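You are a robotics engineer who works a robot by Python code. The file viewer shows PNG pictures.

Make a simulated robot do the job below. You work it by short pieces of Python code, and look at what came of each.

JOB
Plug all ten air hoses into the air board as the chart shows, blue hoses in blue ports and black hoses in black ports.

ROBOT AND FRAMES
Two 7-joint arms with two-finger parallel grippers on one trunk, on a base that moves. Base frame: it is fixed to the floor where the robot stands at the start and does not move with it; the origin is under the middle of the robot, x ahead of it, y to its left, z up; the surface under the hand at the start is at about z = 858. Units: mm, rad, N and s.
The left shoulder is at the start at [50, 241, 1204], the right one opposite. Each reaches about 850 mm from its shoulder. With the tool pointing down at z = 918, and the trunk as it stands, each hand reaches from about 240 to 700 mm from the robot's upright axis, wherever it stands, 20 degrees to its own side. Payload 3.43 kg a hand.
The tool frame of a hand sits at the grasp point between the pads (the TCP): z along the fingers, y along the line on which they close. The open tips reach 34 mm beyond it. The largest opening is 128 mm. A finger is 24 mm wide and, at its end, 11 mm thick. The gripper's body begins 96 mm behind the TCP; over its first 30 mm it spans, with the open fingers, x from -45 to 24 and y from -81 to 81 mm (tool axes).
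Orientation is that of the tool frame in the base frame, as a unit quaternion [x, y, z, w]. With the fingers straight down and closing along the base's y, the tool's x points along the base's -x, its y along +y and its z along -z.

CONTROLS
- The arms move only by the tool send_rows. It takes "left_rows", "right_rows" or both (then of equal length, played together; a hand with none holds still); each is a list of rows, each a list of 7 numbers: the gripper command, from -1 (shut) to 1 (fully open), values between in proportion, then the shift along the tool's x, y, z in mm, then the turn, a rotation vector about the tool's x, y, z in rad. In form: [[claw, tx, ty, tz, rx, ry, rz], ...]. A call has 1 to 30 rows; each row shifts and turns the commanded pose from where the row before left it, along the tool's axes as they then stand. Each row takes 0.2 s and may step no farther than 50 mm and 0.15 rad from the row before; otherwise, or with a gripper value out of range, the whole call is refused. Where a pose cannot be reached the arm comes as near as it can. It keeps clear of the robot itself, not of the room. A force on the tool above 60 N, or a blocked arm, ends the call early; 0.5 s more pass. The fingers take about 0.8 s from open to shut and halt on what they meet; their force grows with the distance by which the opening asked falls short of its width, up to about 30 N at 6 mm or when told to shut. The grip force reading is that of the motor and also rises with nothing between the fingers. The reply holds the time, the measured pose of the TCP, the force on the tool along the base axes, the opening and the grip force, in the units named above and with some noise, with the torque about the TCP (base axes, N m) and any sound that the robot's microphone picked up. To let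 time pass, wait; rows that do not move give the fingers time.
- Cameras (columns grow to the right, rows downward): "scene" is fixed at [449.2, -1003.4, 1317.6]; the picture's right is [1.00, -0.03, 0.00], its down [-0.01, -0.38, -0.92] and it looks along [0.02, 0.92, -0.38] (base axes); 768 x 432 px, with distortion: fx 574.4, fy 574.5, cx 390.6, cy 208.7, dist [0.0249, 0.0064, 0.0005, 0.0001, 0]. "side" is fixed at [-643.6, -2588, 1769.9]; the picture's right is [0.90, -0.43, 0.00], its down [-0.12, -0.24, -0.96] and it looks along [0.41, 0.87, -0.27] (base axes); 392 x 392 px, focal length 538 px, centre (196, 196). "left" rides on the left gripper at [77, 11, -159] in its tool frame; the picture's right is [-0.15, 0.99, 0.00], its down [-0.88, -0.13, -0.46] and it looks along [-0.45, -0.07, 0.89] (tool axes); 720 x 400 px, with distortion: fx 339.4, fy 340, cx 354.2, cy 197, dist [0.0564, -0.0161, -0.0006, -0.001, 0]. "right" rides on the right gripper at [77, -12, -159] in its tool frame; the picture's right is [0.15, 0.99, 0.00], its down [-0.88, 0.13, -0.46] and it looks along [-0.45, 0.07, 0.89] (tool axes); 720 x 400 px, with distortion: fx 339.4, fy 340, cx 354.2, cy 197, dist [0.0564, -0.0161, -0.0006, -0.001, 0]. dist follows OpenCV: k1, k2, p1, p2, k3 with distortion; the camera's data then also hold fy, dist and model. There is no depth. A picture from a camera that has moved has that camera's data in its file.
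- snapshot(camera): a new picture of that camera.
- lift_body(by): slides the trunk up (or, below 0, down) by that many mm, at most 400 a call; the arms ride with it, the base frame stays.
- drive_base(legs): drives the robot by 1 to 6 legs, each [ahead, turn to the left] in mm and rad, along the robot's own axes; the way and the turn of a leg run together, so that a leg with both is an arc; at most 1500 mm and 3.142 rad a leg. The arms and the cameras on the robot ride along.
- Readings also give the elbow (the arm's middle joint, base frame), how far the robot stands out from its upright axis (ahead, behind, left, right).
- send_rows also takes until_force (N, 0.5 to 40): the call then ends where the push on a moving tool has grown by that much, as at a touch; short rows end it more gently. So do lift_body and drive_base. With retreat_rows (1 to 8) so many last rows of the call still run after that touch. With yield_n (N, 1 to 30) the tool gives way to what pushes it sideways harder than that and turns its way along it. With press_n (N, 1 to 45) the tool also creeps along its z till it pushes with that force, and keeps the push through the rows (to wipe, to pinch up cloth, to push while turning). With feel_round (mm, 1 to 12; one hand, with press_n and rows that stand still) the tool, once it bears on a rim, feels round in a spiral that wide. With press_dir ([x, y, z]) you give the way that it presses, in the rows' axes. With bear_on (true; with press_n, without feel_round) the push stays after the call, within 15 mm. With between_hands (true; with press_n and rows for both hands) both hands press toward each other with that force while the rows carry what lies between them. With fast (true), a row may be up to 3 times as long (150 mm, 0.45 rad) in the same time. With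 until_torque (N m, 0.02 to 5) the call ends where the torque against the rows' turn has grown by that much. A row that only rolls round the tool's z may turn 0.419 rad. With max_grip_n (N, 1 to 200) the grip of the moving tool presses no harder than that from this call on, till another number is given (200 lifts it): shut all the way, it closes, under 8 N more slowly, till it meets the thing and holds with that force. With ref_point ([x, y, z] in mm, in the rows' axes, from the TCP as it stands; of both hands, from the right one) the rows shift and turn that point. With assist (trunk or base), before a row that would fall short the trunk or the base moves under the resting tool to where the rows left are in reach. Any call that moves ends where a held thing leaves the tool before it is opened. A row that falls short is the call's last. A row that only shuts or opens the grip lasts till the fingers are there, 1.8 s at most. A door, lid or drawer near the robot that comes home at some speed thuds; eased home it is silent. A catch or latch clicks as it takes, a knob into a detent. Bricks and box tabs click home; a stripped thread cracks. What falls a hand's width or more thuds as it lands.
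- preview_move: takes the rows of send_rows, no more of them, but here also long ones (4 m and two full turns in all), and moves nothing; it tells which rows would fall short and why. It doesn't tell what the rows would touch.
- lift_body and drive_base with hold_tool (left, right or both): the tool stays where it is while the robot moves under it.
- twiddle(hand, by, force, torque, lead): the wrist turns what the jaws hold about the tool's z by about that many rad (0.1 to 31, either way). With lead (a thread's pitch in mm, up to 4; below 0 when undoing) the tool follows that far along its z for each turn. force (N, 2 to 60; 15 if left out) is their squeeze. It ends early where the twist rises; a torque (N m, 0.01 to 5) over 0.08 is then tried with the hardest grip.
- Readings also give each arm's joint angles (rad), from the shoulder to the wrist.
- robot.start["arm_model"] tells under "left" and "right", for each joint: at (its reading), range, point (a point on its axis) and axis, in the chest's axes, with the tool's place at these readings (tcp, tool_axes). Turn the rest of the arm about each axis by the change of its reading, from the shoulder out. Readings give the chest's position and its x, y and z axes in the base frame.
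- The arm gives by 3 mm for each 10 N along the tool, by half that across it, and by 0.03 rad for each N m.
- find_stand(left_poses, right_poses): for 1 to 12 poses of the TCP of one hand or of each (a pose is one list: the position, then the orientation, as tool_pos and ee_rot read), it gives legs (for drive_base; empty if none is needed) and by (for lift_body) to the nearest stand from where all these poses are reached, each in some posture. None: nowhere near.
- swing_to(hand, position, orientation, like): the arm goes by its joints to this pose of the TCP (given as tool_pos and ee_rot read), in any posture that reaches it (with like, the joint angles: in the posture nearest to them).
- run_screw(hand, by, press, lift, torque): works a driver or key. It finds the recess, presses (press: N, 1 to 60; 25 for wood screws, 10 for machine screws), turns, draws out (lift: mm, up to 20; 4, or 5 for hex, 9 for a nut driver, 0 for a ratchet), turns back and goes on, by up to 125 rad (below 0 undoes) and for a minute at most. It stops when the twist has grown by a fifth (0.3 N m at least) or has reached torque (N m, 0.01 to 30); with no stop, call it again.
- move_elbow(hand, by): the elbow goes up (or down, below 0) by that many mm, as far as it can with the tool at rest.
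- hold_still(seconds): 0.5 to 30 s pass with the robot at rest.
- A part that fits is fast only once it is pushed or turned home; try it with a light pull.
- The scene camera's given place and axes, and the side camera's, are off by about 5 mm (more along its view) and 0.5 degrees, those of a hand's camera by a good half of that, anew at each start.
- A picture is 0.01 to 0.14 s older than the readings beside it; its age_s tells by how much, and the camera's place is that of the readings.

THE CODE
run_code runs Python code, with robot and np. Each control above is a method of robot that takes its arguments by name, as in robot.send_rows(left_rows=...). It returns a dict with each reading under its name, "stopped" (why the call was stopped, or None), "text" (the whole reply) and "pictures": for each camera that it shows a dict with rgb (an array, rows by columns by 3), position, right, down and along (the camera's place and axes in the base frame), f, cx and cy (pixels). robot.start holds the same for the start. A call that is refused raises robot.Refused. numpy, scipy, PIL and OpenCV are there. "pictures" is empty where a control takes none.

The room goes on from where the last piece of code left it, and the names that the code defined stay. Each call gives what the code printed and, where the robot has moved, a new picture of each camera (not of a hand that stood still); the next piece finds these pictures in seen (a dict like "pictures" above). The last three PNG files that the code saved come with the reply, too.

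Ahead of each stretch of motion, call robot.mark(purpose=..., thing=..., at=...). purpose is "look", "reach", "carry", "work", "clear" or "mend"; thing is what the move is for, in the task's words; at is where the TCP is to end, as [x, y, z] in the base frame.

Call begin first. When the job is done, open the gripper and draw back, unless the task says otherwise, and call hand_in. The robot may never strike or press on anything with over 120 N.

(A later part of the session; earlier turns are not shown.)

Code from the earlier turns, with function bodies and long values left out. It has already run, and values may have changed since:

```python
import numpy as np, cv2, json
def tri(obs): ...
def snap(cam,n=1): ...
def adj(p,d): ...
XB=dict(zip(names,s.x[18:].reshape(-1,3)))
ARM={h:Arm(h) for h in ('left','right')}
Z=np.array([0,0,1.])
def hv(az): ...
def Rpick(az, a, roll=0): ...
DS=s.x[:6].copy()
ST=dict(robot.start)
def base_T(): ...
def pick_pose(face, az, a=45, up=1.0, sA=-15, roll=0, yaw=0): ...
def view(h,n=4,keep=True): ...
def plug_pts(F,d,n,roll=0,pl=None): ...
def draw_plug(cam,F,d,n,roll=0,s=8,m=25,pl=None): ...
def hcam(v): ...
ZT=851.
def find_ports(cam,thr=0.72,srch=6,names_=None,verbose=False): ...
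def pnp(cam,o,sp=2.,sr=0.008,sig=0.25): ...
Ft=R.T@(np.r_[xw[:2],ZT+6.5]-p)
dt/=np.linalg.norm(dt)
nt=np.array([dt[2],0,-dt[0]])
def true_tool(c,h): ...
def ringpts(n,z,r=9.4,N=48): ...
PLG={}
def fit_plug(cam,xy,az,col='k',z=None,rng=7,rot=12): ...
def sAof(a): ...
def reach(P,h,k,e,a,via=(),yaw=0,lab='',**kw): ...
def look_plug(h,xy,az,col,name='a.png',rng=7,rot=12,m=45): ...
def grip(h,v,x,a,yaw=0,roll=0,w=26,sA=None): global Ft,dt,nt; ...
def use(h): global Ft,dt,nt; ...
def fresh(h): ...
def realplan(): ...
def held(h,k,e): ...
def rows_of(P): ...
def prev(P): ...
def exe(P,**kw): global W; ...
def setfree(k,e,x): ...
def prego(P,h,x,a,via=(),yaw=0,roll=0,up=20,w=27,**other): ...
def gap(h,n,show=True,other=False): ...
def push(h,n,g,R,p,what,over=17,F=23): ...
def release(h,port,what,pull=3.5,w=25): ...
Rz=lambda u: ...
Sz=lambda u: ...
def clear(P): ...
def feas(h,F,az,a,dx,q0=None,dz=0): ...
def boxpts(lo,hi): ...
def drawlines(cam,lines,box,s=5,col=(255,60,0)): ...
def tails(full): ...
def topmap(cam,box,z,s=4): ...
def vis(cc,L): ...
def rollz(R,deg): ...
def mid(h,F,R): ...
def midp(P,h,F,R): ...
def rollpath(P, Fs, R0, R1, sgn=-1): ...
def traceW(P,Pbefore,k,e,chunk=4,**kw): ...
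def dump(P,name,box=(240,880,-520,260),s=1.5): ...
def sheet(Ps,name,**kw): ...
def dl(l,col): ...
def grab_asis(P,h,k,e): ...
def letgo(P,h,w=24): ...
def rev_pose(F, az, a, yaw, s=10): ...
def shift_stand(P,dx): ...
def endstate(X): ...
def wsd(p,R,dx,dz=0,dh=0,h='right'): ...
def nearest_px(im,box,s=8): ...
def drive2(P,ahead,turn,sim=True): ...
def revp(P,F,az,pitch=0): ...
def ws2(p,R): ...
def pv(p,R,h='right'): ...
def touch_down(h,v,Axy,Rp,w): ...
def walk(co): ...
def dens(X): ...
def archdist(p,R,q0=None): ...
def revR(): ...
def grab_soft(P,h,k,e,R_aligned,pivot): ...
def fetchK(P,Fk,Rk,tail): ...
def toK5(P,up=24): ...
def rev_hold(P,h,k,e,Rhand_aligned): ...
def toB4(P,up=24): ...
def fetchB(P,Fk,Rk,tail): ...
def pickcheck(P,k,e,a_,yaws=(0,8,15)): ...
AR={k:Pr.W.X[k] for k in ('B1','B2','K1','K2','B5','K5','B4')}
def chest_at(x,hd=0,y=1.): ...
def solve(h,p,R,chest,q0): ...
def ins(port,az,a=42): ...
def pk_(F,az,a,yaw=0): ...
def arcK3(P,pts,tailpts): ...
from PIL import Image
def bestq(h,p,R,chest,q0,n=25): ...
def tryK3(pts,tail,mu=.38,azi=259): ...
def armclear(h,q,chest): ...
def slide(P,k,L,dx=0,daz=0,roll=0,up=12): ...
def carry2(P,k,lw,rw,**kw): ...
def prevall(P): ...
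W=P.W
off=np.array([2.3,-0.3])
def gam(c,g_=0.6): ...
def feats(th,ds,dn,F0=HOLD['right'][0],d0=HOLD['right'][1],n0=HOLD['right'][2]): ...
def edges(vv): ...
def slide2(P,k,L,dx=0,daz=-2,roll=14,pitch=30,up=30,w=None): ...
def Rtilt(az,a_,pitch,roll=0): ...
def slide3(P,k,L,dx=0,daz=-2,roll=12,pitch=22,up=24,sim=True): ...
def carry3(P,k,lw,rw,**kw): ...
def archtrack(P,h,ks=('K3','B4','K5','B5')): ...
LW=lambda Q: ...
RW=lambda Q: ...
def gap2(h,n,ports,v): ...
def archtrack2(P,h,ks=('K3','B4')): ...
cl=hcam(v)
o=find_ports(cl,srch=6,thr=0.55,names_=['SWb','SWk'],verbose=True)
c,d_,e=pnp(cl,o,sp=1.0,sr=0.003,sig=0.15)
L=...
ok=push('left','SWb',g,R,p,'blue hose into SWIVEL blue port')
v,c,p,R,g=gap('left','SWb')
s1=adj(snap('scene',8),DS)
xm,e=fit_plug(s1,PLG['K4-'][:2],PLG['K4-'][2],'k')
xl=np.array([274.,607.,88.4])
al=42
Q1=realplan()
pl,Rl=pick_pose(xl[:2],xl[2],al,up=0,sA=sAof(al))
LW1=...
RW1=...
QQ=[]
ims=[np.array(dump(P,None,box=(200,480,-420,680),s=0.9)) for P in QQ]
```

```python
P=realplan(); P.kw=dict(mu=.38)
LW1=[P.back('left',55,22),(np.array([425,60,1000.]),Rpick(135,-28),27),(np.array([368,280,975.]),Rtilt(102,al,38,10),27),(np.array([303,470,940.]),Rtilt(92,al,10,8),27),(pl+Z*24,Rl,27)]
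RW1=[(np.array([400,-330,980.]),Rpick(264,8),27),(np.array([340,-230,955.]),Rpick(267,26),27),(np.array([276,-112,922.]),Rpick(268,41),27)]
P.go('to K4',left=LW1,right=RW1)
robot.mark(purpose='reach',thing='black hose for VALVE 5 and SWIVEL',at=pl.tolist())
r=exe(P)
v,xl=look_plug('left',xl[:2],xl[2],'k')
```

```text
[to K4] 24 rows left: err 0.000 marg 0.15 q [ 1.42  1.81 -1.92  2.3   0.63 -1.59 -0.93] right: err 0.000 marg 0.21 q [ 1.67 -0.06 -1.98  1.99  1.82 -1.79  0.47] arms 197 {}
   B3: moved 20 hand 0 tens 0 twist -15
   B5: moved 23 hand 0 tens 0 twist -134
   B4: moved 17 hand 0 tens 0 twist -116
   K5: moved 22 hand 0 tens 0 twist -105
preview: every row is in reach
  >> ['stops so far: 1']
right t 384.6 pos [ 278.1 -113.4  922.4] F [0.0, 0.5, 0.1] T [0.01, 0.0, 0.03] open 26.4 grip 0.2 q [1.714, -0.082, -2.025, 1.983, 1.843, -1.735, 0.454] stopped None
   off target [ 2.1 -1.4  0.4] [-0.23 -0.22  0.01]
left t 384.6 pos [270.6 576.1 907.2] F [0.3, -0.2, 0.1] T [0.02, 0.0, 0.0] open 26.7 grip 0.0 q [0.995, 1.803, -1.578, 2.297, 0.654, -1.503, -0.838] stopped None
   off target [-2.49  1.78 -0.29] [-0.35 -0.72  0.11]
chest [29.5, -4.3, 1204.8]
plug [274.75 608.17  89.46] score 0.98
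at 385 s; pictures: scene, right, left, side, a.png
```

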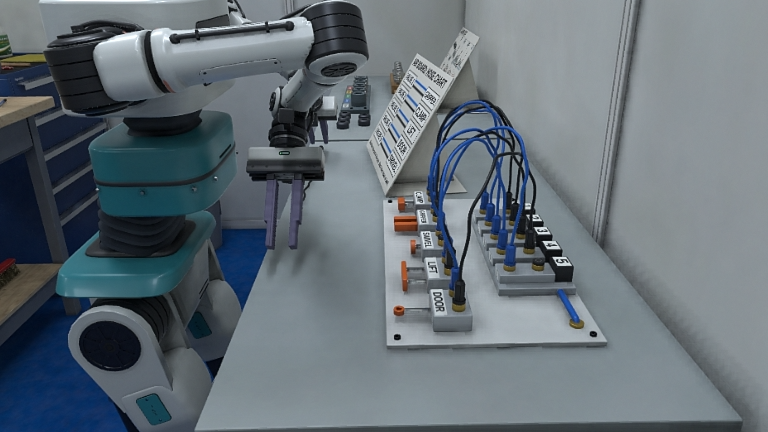

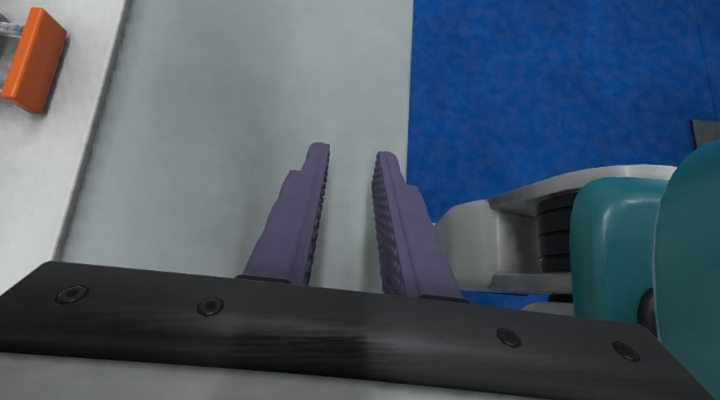

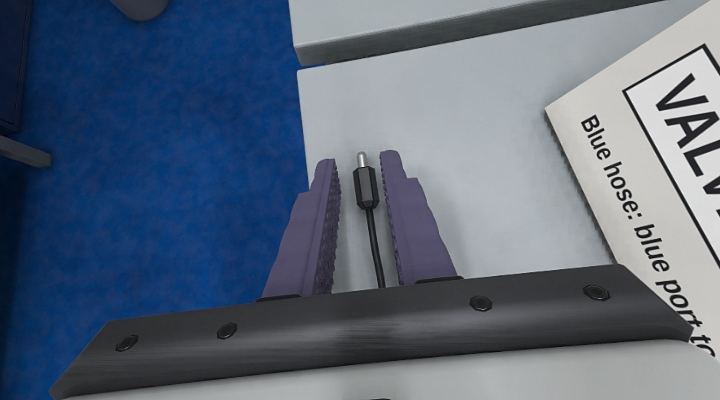

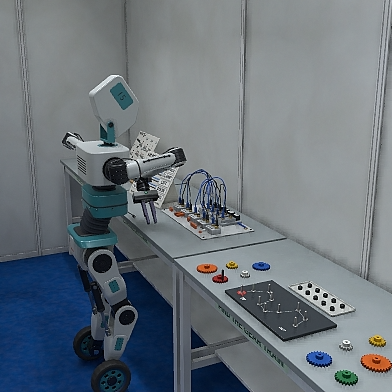

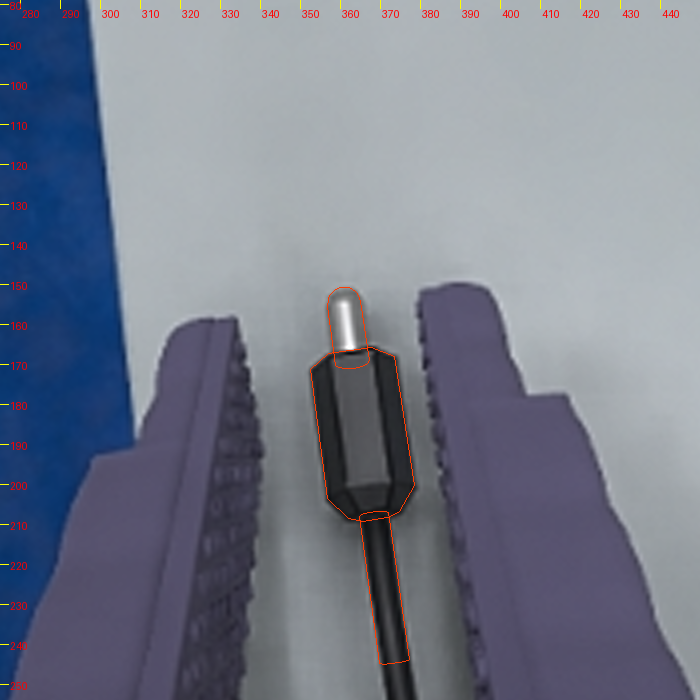

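```python
setfree('K4',0,xl)
vg=grip('left',v,xl,al,w=26,sA=-20); held('left','K4',0)
Pb=realplan(); Pb.kw=dict(mu=.38)
def minchange(P,h):
    q=np.array(ST[h+'_joint angles']); c,Rc=base_T(); o=[]
    for p,R,w in rows_of(P)[0][h]:
        q,e=ARM[h].ik(Rc.T@(p-c),Rc.T@R,q,(0,0,0),pull=0.02,it=30,marg=0.02); o.append((round(q[3],2),round(q[5],2),round(e,3)))
    print('   q4,q6',[tuple(map(float,t)) for t in o[::2]+o[-1:]])
for kw in (dict(daz=-4,roll=18,pitch=18),dict(daz=-4,roll=22,pitch=26,up=28),dict(daz=-4,roll=26,pitch=32,up=32)):
    print(kw); Q=slide3(Pb.copy(),'K4',270,**kw); minchange(Q,'left'); prev(Q)
```

```text
>> ['stops so far: 1', "stopped in row 9 (left hand): the force on the tool changed by as much as was asked; the commanded pose now lies on the row's line, as far along as the tool got"]
left t 386.8 pos [272.7 573.5 883.8] F [-0.6, -0.5, 0.1] T [0.01, 0.01, -0.01] open 26.7 grip 0.4 q [0.96, 1.728, -1.606, 2.25, 0.623, -1.513, -0.773] stopped stopped in row 9 (left hand): the force on the tool changed by as much as was asked; the commanded pose now lies on the row's line, as far along as the tool got
corner [274.1  584.93 851.29]
  >> ['stops so far: 1']
left t 387.5 pos [274.7 572.4 883.9] F [0.0, -0.3, -0.1] T [0.02, -0.01, 0.03] open 14.5 grip 30.1 q [0.96, 1.724, -1.606, 2.248, 0.625, -1.513, -0.773] stopped None
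sA -22.3 Ft [ 8.98  0.   43.43] dt [0.74 0.   0.67]
{'daz': -4, 'roll': 18, 'pitch': 18}
[slide] 10 rows left: err 0.000 marg 0.07 q [ 1.59  1.02 -1.93  2.38  1.44 -1.81 -0.41] arms 85 {}
   K4: moved 271 hand 0 tens 0 free- (array([ 273., -141.,  858.]), -85, 2)
   q4,q6 [(2.26, -1.54, 0.0), (2.32, -1.7, 0.0), (2.36, -1.92, 0.0), (2.39, -1.98, 0.0), (2.38, -1.95, 0.0), (2.38, -1.93, 0.0)]
preview: every row is in reach
{'daz': -4, 'roll': 22, 'pitch': 26, 'up': 28}
[slide] 10 rows left: err 0.000 marg 0.11 q [ 1.56  1.14 -1.83  2.35  1.51 -1.78 -0.64] arms 121 {}
   K4: moved 271 hand 0 tens 0 free- (array([ 274., -136.,  858.]), -85, 2)
   q4,q6 [(2.26, -1.53, 0.0), (2.31, -1.69, 0.0), (2.32, -1.89, 0.0), (2.35, -1.95, 0.0), (2.35, -1.93, 0.0), (2.35, -1.91, 0.0)]
preview: every row is in reach
{'daz': -4, 'roll': 26, 'pitch': 32, 'up': 32}
[slide] 10 rows left: err 0.000 marg 0.13 q [ 1.54  1.21 -1.76  2.3   1.59 -1.77 -0.81] arms 149 {}
   K4: moved 272 hand 0 tens 0 free- (array([ 274., -131.,  858.]), -84, 2)
   q4,q6 [(2.26, -1.54, 0.0), (2.29, -1.69, 0.0), (2.28, -1.88, 0.0), (2.3, -1.93, 0.0), (2.3, -1.9, 0.0), (2.3, -1.88, 0.0)]
preview: every row is in reach
at 388 s; pictures: scene, left, side, b.png
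```

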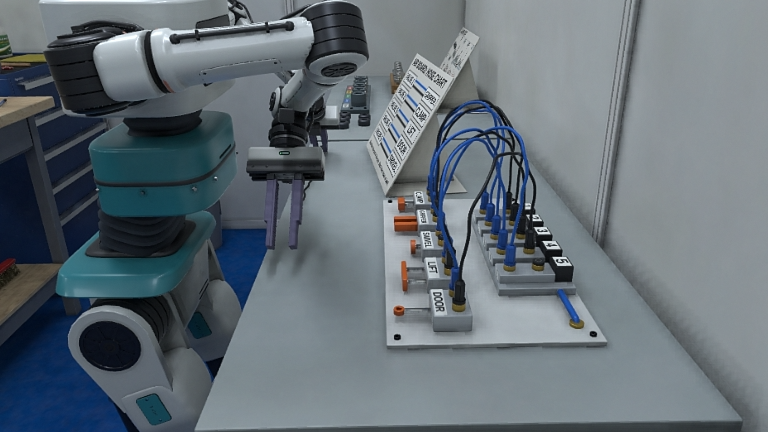

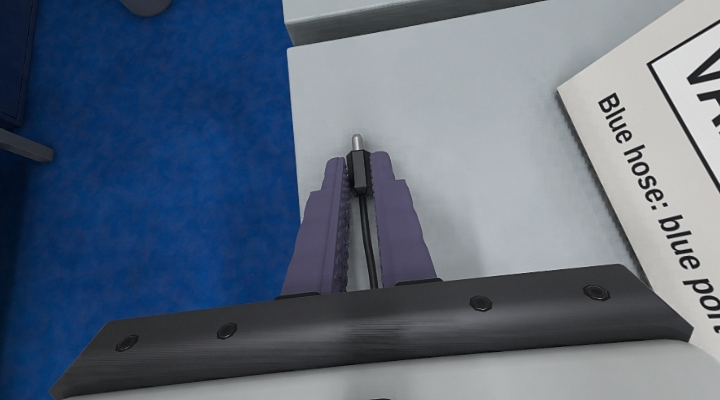

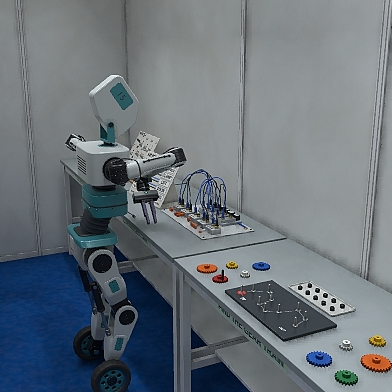

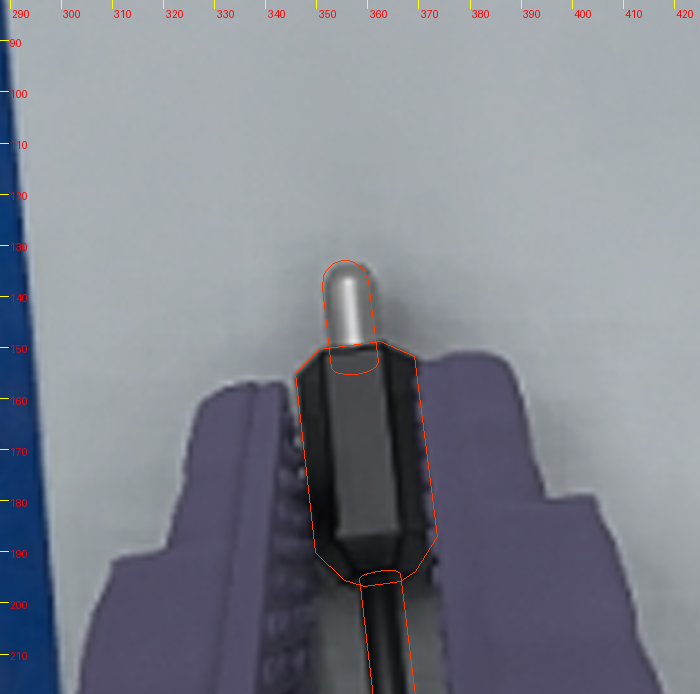

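```python
P=slide3(Pb.copy(),'K4',246,daz=-5,roll=21,pitch=26,up=28); minchange(P,'left')
print(P.W.X['K4'][:,0].min())
robot.mark(purpose='carry',thing='black hose: slide its other end to the right hand',at=P.H['left'][0].tolist())
r=exe(P)
F,az=P.plug_of('K4',1)
s1=adj(snap('scene',8),DS); xs,e=fit_plug(s1,F[:2],az,'k',rng=18,rot=20); print(xs,e)
draw_plug(s1,np.r_[xs[:2],ZT+6.5],hv(xs[2]),Z,m=30).save('b.png')
v,x=look_plug('right',xs[:2],xs[2],'k',rng=8,rot=12)
```

```text
[slide] 9 rows left: err 0.000 marg 0.13 q [ 1.49  1.25 -1.75  2.36  1.45 -1.81 -0.73] arms 143 {}
   K4: moved 247 hand 0 tens 0 free- (array([ 276., -112.,  858.]), -83, 2)
   q4,q6 [(2.26, -1.54, 0.0), (2.31, -1.7, 0.0), (2.33, -1.88, 0.0), (2.36, -1.92, 0.0), (2.36, -1.91, 0.0), (2.36, -1.91, 0.0)]
257.2066693099396
preview: every row is in reach
  >> ['stops so far: 1']
left t 389.7 pos [284.  341.6 921.5] F [0.0, -0.2, 0.7] T [0.01, -0.01, -0.02] open 14.5 grip 30.0 q [1.114, 1.234, -1.356, 2.349, 1.389, -1.927, -0.74] stopped None
   off target [ 1.4   1.26 -1.47] [0.33 0.04 0.46]
chest [29.2, -4.4, 1207.9]
[ 258.8  -113.52  278.43] 0.7556314115640376
plug [ 258.28 -109.45  278.89] score 0.54
at 390 s; pictures: scene, left, side, b.png, a.png
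```

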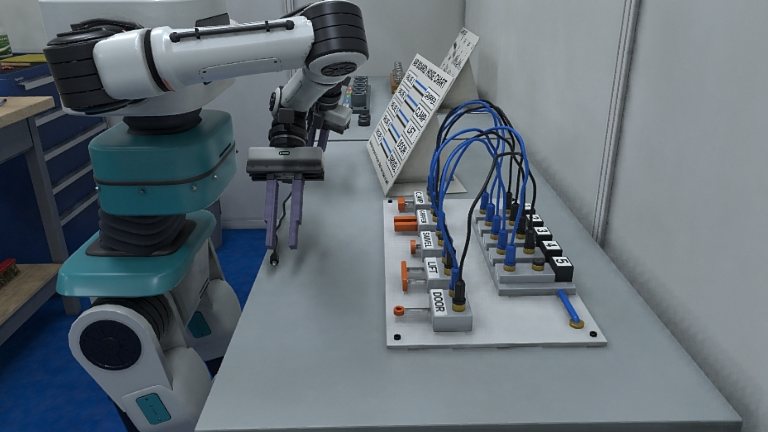

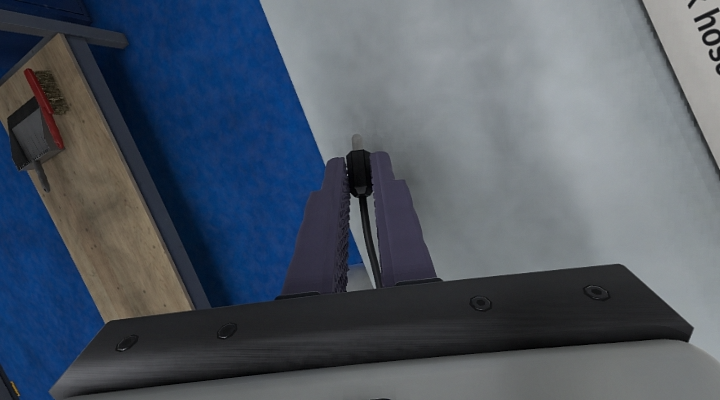

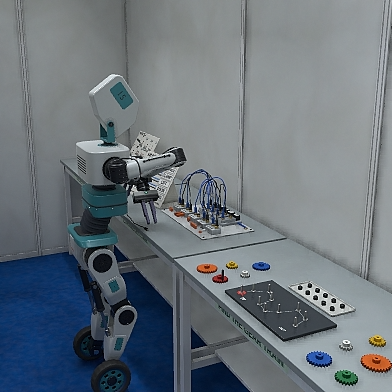

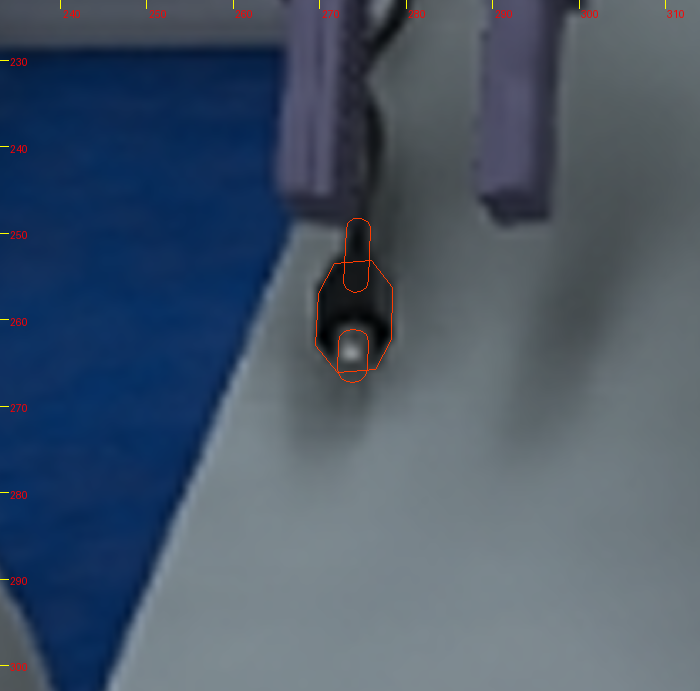

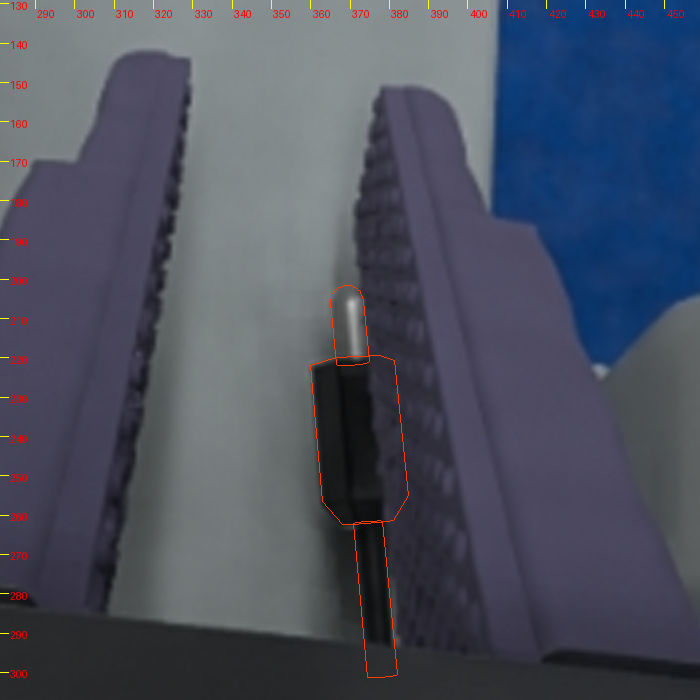

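```python
setfree('K4',1,x); a=42; yw=-10
P=realplan(); P.kw=dict(mu=.38); pp=prego(P,'right',x,a,yaw=yw,up=22)
P2=P.copy(); Rp=P2.H['right'][1]; P2.go('down',right=[(pp-Z*5,Rp,27)],sim=False); minchange(P2,'right'); print(solve('right',pp,Rp,base_T(),ST['right_joint angles']))
if prev(P2):
    robot.mark(purpose='reach',thing='other end of the black hose, for VALVE 5',at=pp.tolist())
    r=exe(P)
    v,x=look_plug('right',x[:2],x[2],'k')
```

```text
[pre] 4 rows right: err 0.000 marg 0.19 q [ 1.62 -0.22 -2.02  1.87  1.84 -1.76  0.5 ] arms 119 {'r-body-trunk': 25}
   K4: moved 4 hand 0 tens 0 free- (array([ 256., -113.,  858.]), -88, 2)
[down] 3 rows right: err 0.000 marg 0.18 q [ 1.54 -0.22 -2.06  1.83  1.77 -1.76  0.5 ] arms 121 {'r-body-trunk': 25}
   q4,q6 [(1.97, -1.72, 0.0), (1.89, -1.73, 0.0), (1.87, -1.73, 0.0), (1.83, -1.72, 0.0), (1.83, -1.72, 0.0)]
OK m0.18 tr25 ar99
preview: every row is in reach
preview: every row is in reach
  >> ['stops so far: 1']
right t 391.0 pos [254.4 -75.9 906.7] F [-0.2, -0.3, -0.5] T [-0.02, -0.02, 0.01] open 26.4 grip 0.1 q [1.641, -0.229, -2.026, 1.876, 1.857, -1.74, 0.497] stopped None
   off target [-1.17  1.09  1.21] [ 0.05 -0.05  0.08]
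chest [29.1, -4.4, 1207.9]
plug [ 258.19 -110.14  278.24] score 0.97
at 391 s; pictures: scene, right, side, a.png
```

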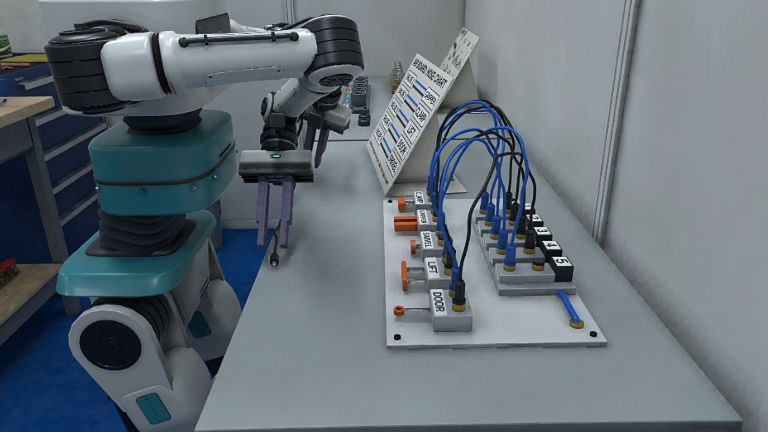

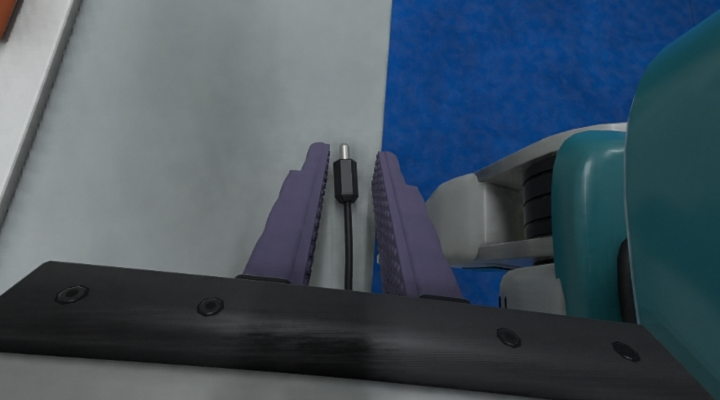

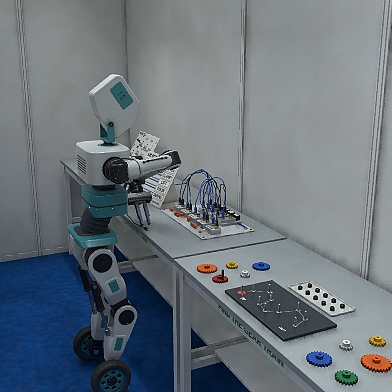

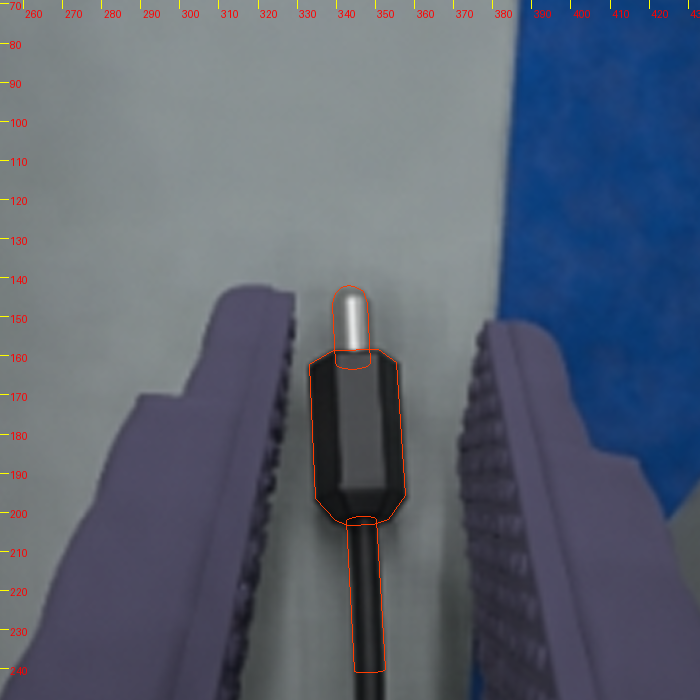

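```python
setfree('K4',1,x)
vg=grip('right',v,x,a,yaw=-9,w=25); held('right','K4',1)
s1=adj(snap('scene',8),DS); s2=snap('side',10)
drawlines(s1,[W.X[k] for k in ('K3','B3')],(400,80,600,330),s=4).save('a.png')
drawlines(s2,[W.X[k] for k in ('K3','B3')],(170,160,260,240),s=10).save('c.png')
```

```text
>> ['stops so far: 1', "stopped in row 8 (right hand): the force on the tool changed by as much as was asked; the commanded pose now lies on the row's line, as far along as the tool got"]
right t 393.1 pos [256.1 -77.9 882.5] F [-0.9, 0.5, 0.4] T [-0.04, 0.03, -0.02] open 24.7 grip 0.5 q [1.595, -0.241, -2.079, 1.852, 1.806, -1.714, 0.487] stopped stopped in row 8 (right hand): the force on the tool changed by as much as was asked; the commanded pose now lies on the row's line, as far along as the tool got
corner [254.55 -90.85 849.74]
  >> ['stops so far: 1']
right t 393.9 pos [257.4 -76.9 884.2] F [0.8, -0.5, 0.3] T [0.02, 0.01, -0.03] open 14.6 grip 30.6 q [1.597, -0.239, -2.079, 1.85, 1.806, -1.714, 0.485] stopped None
sA -17.4 Ft [ 5.37  0.   40.19] dt [0.74 0.   0.67]
at 394 s; pictures: scene, right, side, b.png, a.png, c.png
```

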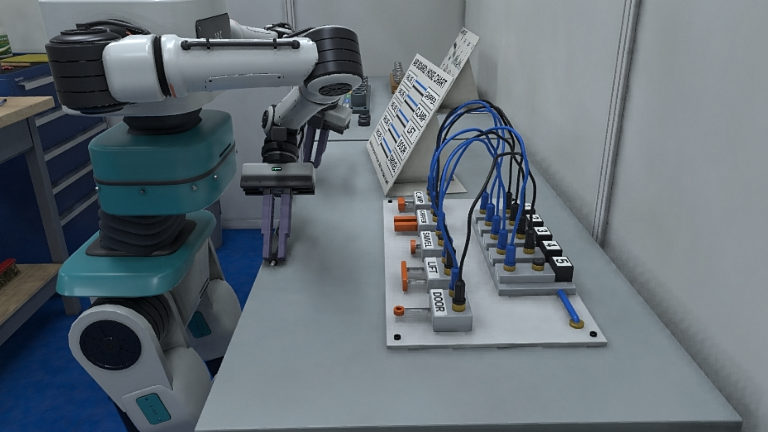

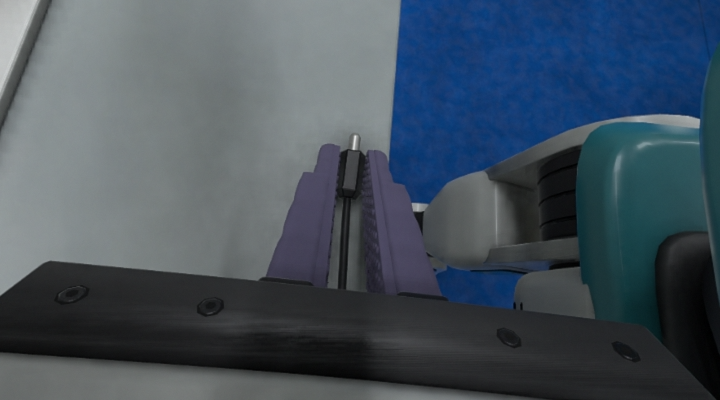

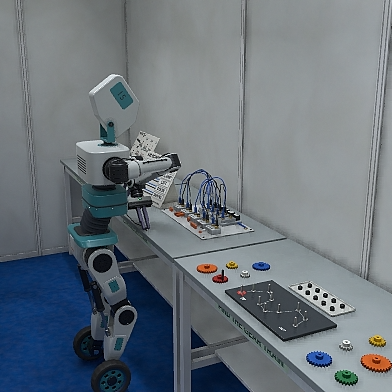

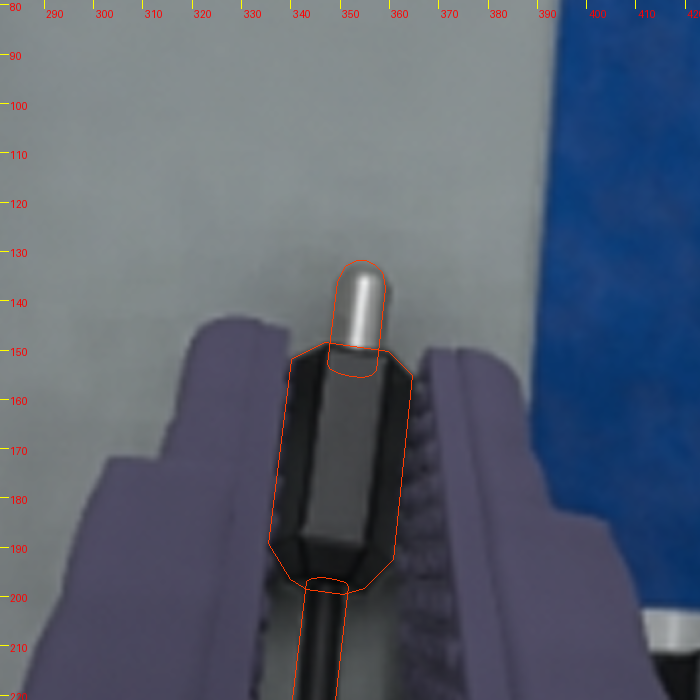

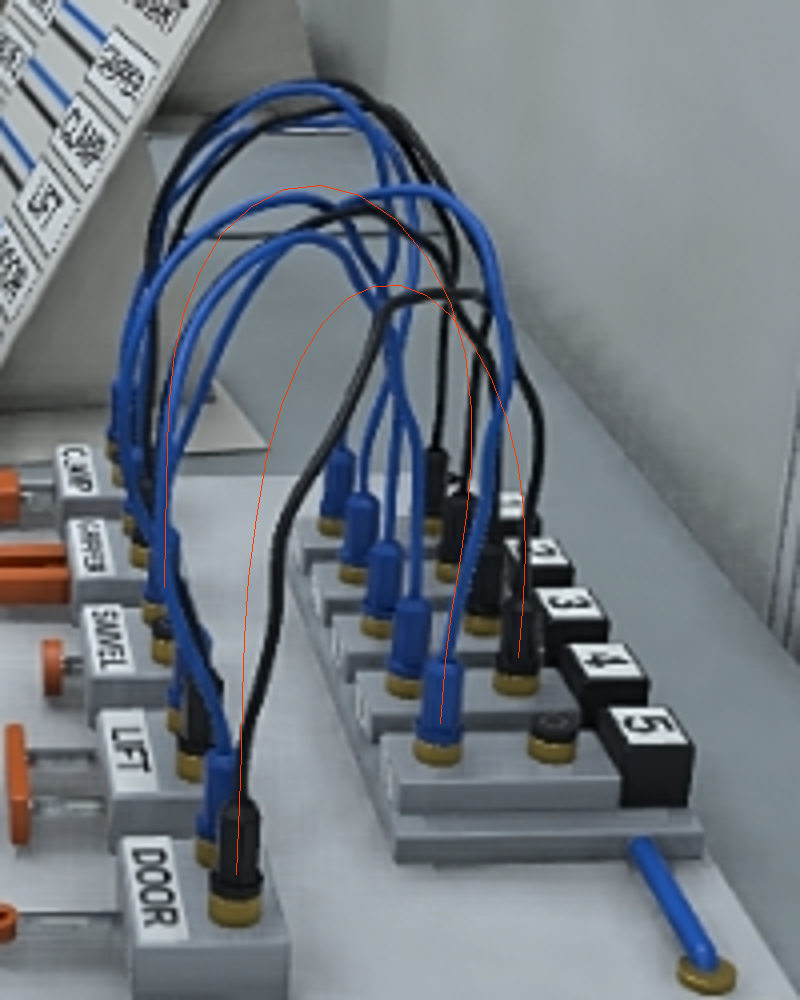

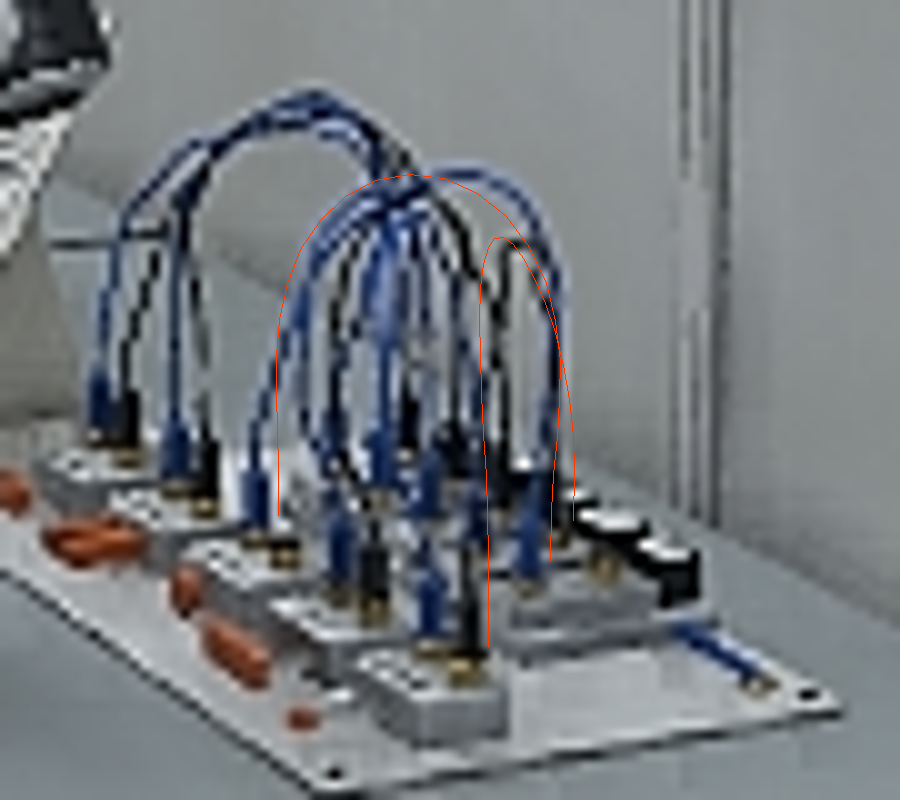

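```python
def T2(us,ud): return tri([(s1,np.array(us)/4+[400,80]-.5),(s2,np.array(ud)/10+[170,160]-.5+off)])
for us,ud in (((420,190),(475,173)),((490,260),(540,220)),((510,370),(560,300)),((485,500),(552,410)),((440,293),(520,241)),((380,320),(505,262)),((285,520),(488,400)),((540,430),(560,350))):
    print(T2(us,ud))
AR['B3']=np.array([(553,-69,930),(562,-75,1000),(585,-105,1070),(615,-140,1102),(640,-165,1108),(668,-198,1085),(676,-212,1035),(664,-212,980),(648,-204,930)],float)
AR['K3']=np.array([(693,-146,930),(700,-146,970),(700,-155,1020),(675,-190,1065),(640,-225,1082),(612,-255,1085),(575,-310,1030),(556,-318,965),(553,-315,930)],float)
Pb=realplan(); Pb.kw=dict(mu=.38)
Q4=Pb.copy(); a_l=Q4.hold['left'][2]; Fr=Q4.H['right'][0]+Q4.H['right'][1]@Q4.hold['right'][3]
LW=lambda Q:[midp(Q,'left',(355,275,918),Rtilt(97,a_l,44,14)),Q.tilt('left',(420,120,985),112,74),Q.up('left',(480,-20,1030),150),Q.up('left',(522,-92,1010),171)]
RW=lambda Q:[Q.tilt('right',Fr+[14,3,35],268,8),Q.tilt('right',(362,-145,990),267,55),Q.up('right',(480,-215,1125),256),Q.up('right',(605,-280,1140),248),Q.up('right',(690,-295,1060),243),Q.up('right',(696,-255,970),247),Q.up('right',(694,-212,938),253),Q.up('right',XB['V5k']+Z*24,254)]
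carry3(Q4,'K4',LW(Q4),RW(Q4)); prevall(Q4); archtrack(Q4,'right',('K3','B3','B4')); minchange(Q4,'right'); minchange(Q4,'left')
```

```text
(array([ 633.25, -166.82, 1107.67]), [array([ 0., -0.]), array([0., 0.])])
(array([ 652.74, -202.42, 1089.38]), [array([-0. ,  0.7]), array([-0. , -0.2])])
(array([ 663.13, -205.57, 1047.05]), [array([0.2, 1.4]), array([-0.1, -0.4])])
(array([ 661.26, -198.78,  989.04]), [array([0.9, 3.5]), array([-0.4, -1. ])])
(array([ 630.73, -222.05, 1084.09]), [array([-0., -0.]), array([0., 0.])])
(array([ 602.24, -259.03, 1085.36]), [array([0. , 0.4]), array([-0. , -0.1])])
(array([ 564.65, -312.06, 1032.38]), [array([0.3, 1.4]), array([-0.1, -0.4])])
(array([ 691.17, -154.84, 1004.22]), [array([0.3, 1.4]), array([-0.1, -0.4])])
[carry] 25 rows left: err 0.000 marg 0.12 q [ 1.78  0.03 -1.75  1.91  0.88 -1.51  1.82] right: err 0.000 marg 0.20 q [ 1.47  0.61 -1.76  0.71  2.56 -1.15 -1.49] arms 131 {'r-body-trunk': 29}
   K4: moved 567 hand 0 tens 1 twist 24
   tails [419, 410, 398, 387, 374, 362, 350, 338, 330, 327, 328, 331, 337, 345, 351, 358, 362, 355, 347, 329, 297, 266, 239, 225, 221]
preview all: every row is in reach
    ([259, -109, 863], {})
    ([266, -109, 877], {})
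    ([277, -111, 897], {})
    ([292, -116, 912], {})
    ([306, -123, 927], {})
    ([321, -129, 943], {})
    ([335, -135, 959], {})
    ([350, -141, 976], {})
    ([368, -149, 997], {})
    ([391, -162, 1022], {})
    ([415, -176, 1049], {})
    ([439, -190, 1077], {})
    ([465, -205, 1105], {})
    ([497, -223, 1125], {})
    ([533, -242, 1131], {})
    ([570, -262, 1135], {})
    ([608, -278, 1130], {})
    ([640, -286, 1107], {})
    ([669, -291, 1078], {})
    ([689, -286, 1043], {})
    ([694, -270, 1006], {})
    ([695, -249, 971], {'B3': (38, 25, 106)})
    ([694, -225, 946], {'K3': (69, 55, 13), 'B3': (26, 14, 81)})
    ([693, -210, 932], {'K3': (56, 55, 11), 'B3': (26, 10, 65)})
    ([693, -204, 926], {'K3': (50, 50, 10), 'B3': (28, 9, 59)})
   q4,q6 [(1.88, -1.71, 0.0), (2.04, -1.64, 0.0), (2.22, -1.53, 0.0), (2.31, -1.43, 0.0), (2.28, -1.35, 0.0), (2.13, -1.3, 0.0), (1.91, -1.26, 0.0), (1.61, -1.31, 0.0), (1.27, -1.38, 0.0), (1.0, -1.33, 0.0), (0.87, -1.27, 0.0), (0.77, -1.26, 0.0), (0.71, -1.28, 0.0), (0.71, -1.28, 0.0)]
   q4,q6 [(2.34, -1.91, 0.0), (2.28, -1.84, 0.0), (2.19, -1.74, 0.0), (2.15, -1.62, 0.0), (2.19, -1.47, 0.0), (2.23, -1.31, 0.0), (2.3, -1.17, 0.0), (2.36, -1.14, 0.0), (2.39, -1.24, 0.0), (2.36, -1.42, 0.0), (2.2, -1.6, 0.0), (2.0, -1.69, 0.0), (1.91, -1.7, 0.0), (1.91, -1.7, 0.0)]
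at 394 s; pictures: scene, side
```

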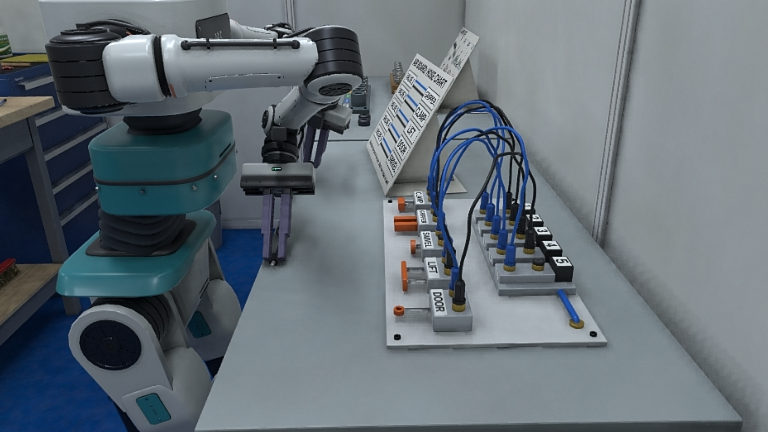

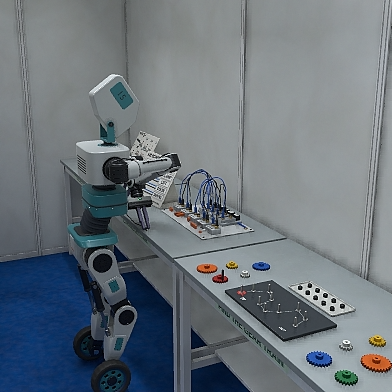

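```python
robot.mark(purpose='carry',thing='black hose to VALVE 5 black port and SWIVEL',at=Q4.H['right'][0].tolist())
r=exe(Q4)
v,c,p,R,g=gap('right','V5k',other=True)
```

```text
preview: every row is in reach
  >> ['stops so far: 1']
right t 399.3 pos [ 683.1 -228.6  956.9] F [0.7, 0.5, -0.7] T [0.01, -0.04, -0.01] open 14.6 grip 29.7 q [1.4, 0.628, -1.527, 0.738, 2.351, -1.189, -1.41] stopped None
   off target [-2.38  0.99 -0.23] [-0.29 -0.01 -0.05]
left t 399.3 pos [ 495.5  -88.4 1044.2] F [-0.2, 0.2, -1.3] T [-0.01, 0.04, 0.01] open 14.5 grip 29.9 q [1.288, 0.016, -1.354, 1.916, 0.482, -1.843, 1.421] stopped None
   off target [-0.52 -0.52 -1.5 ] [ 0.02 -0.65  0.11]
chest [29.9, -3.9, 1201.3]
face-port [-2.47 -0.37 22.46] axis [-0.   -0.01 -1.  ] ports ['V5k'] None
at 399 s; pictures: scene, right, left, side, a.png
```

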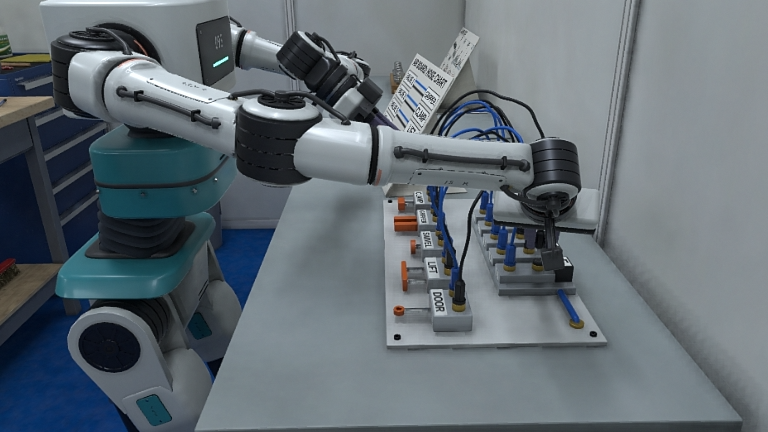

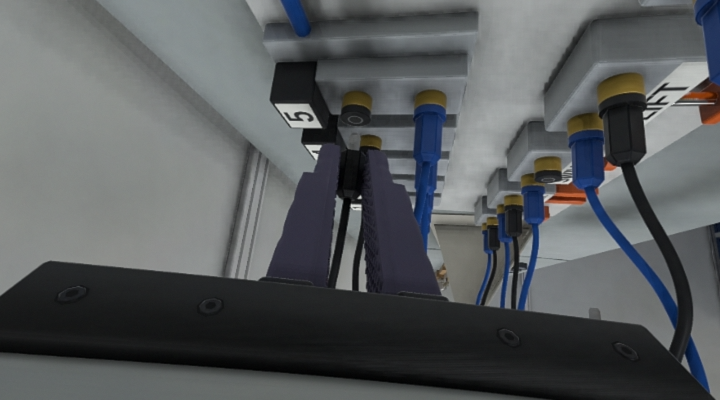

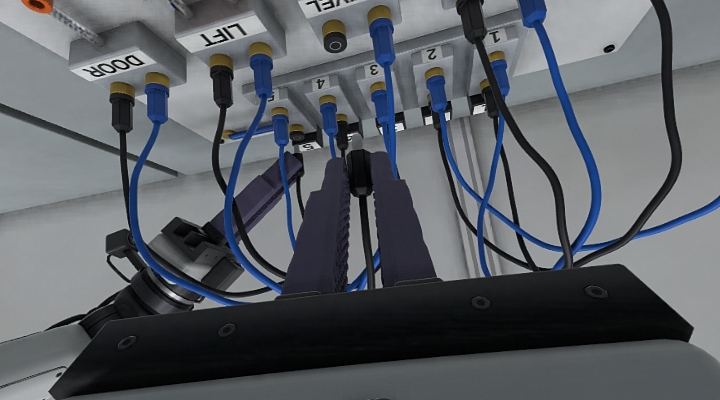

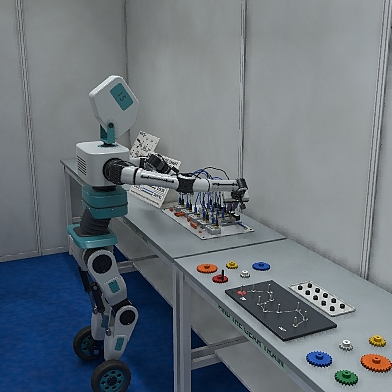

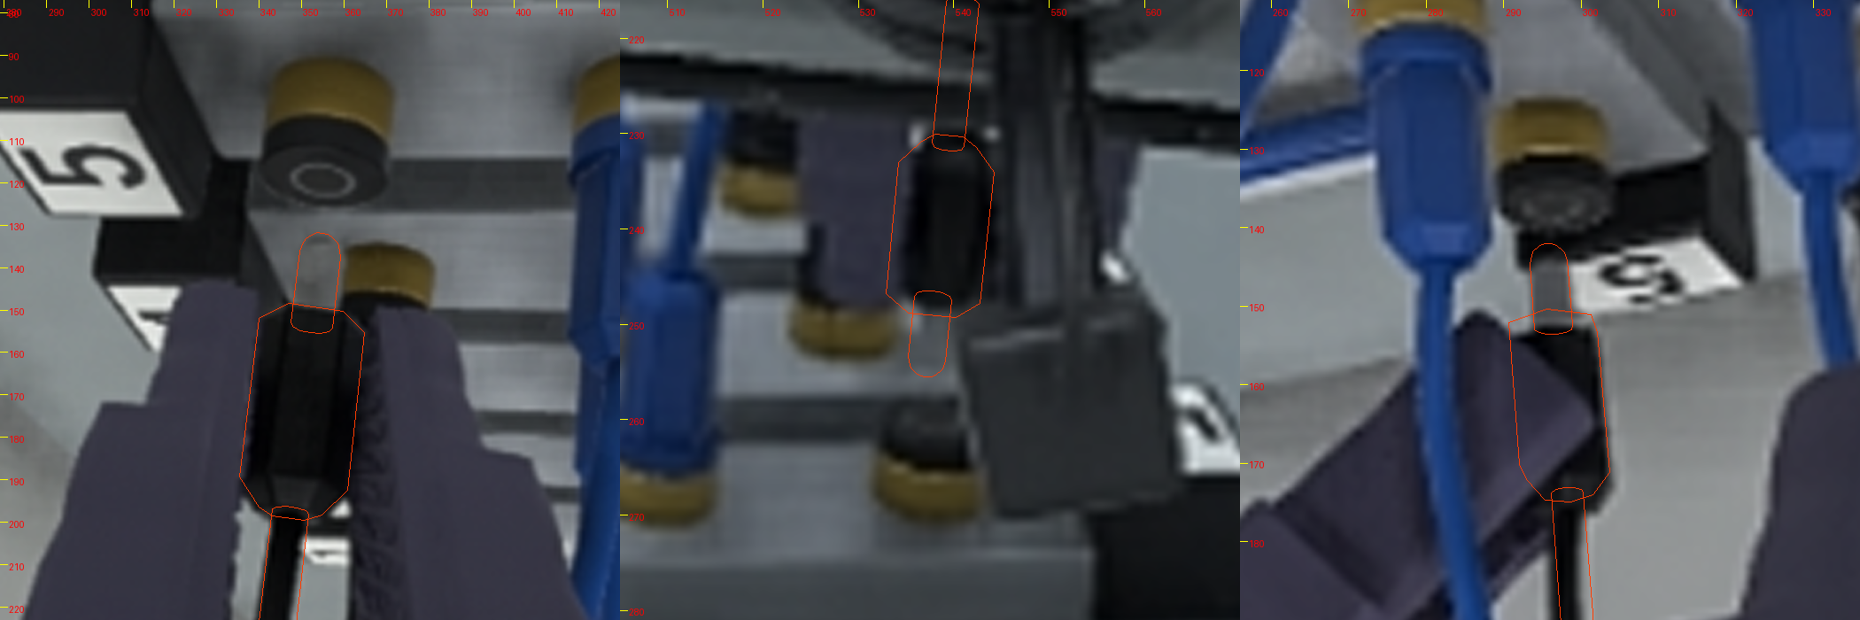

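```python
use('right'); v=view('right',10); cl=hcam(v); o=find_ports(cl,srch=6,thr=0.55,names_=['V5k','SWk'],verbose=True)
c,d_,e=pnp(cl,o,sp=1.0,sr=0.003,sig=0.15); p,R=true_tool(c,'right'); g=p+R@Ft-XB['V5k']; print(g,R@dt,d_,e)
vl=view('left',10); c2=hcam(vl); o2=find_ports(c2,srch=6,thr=0.55,names_=['V5k','SWk'],verbose=True); c2,d2,e2=pnp(c2,o2,sp=1.0,sr=0.003,sig=0.15)
F=p+R@Ft; b_,s_,t_=plug_pts(F,R@dt,R@nt)
L=[ringpts('V5k',0),ringpts('V5k',0,r=4.3),np.array([F+R@dt*k_ for k_ in (-27,0,14,g[2])]),np.r_[b_[:6],b_[:1]]]
i1=drawlines(gam(c),L,(325,100,385,170),s=12); i2=drawlines(gam(c2),L,(277,120,317,167),s=18)
im=Image.new('RGB',(i1.width+i2.width,max(i1.height,i2.height))); im.paste(i1,(0,0)); im.paste(i2,(i1.width,0)); im.save('a.png')
```

```text
V5k [354.84 119.49] 0.92 [-1.64 -0.89]
SWk [547.69 179.31] 0.71 [-0.3  -2.45]
[-1.21 -1.1  23.34] [-0. -0. -1.] [-1.34  0.33 -0.69 -0.   -0.    0.  ] {'V5k': np.float64(0.03), 'SWk': np.float64(0.03)}
V5k [296.42 137.4 ] 0.75 [ 2.02 -0.79]
SWk [334.97  45.42] 0.93 [ 1.32 -0.38]
at 399 s; pictures: a.png
```

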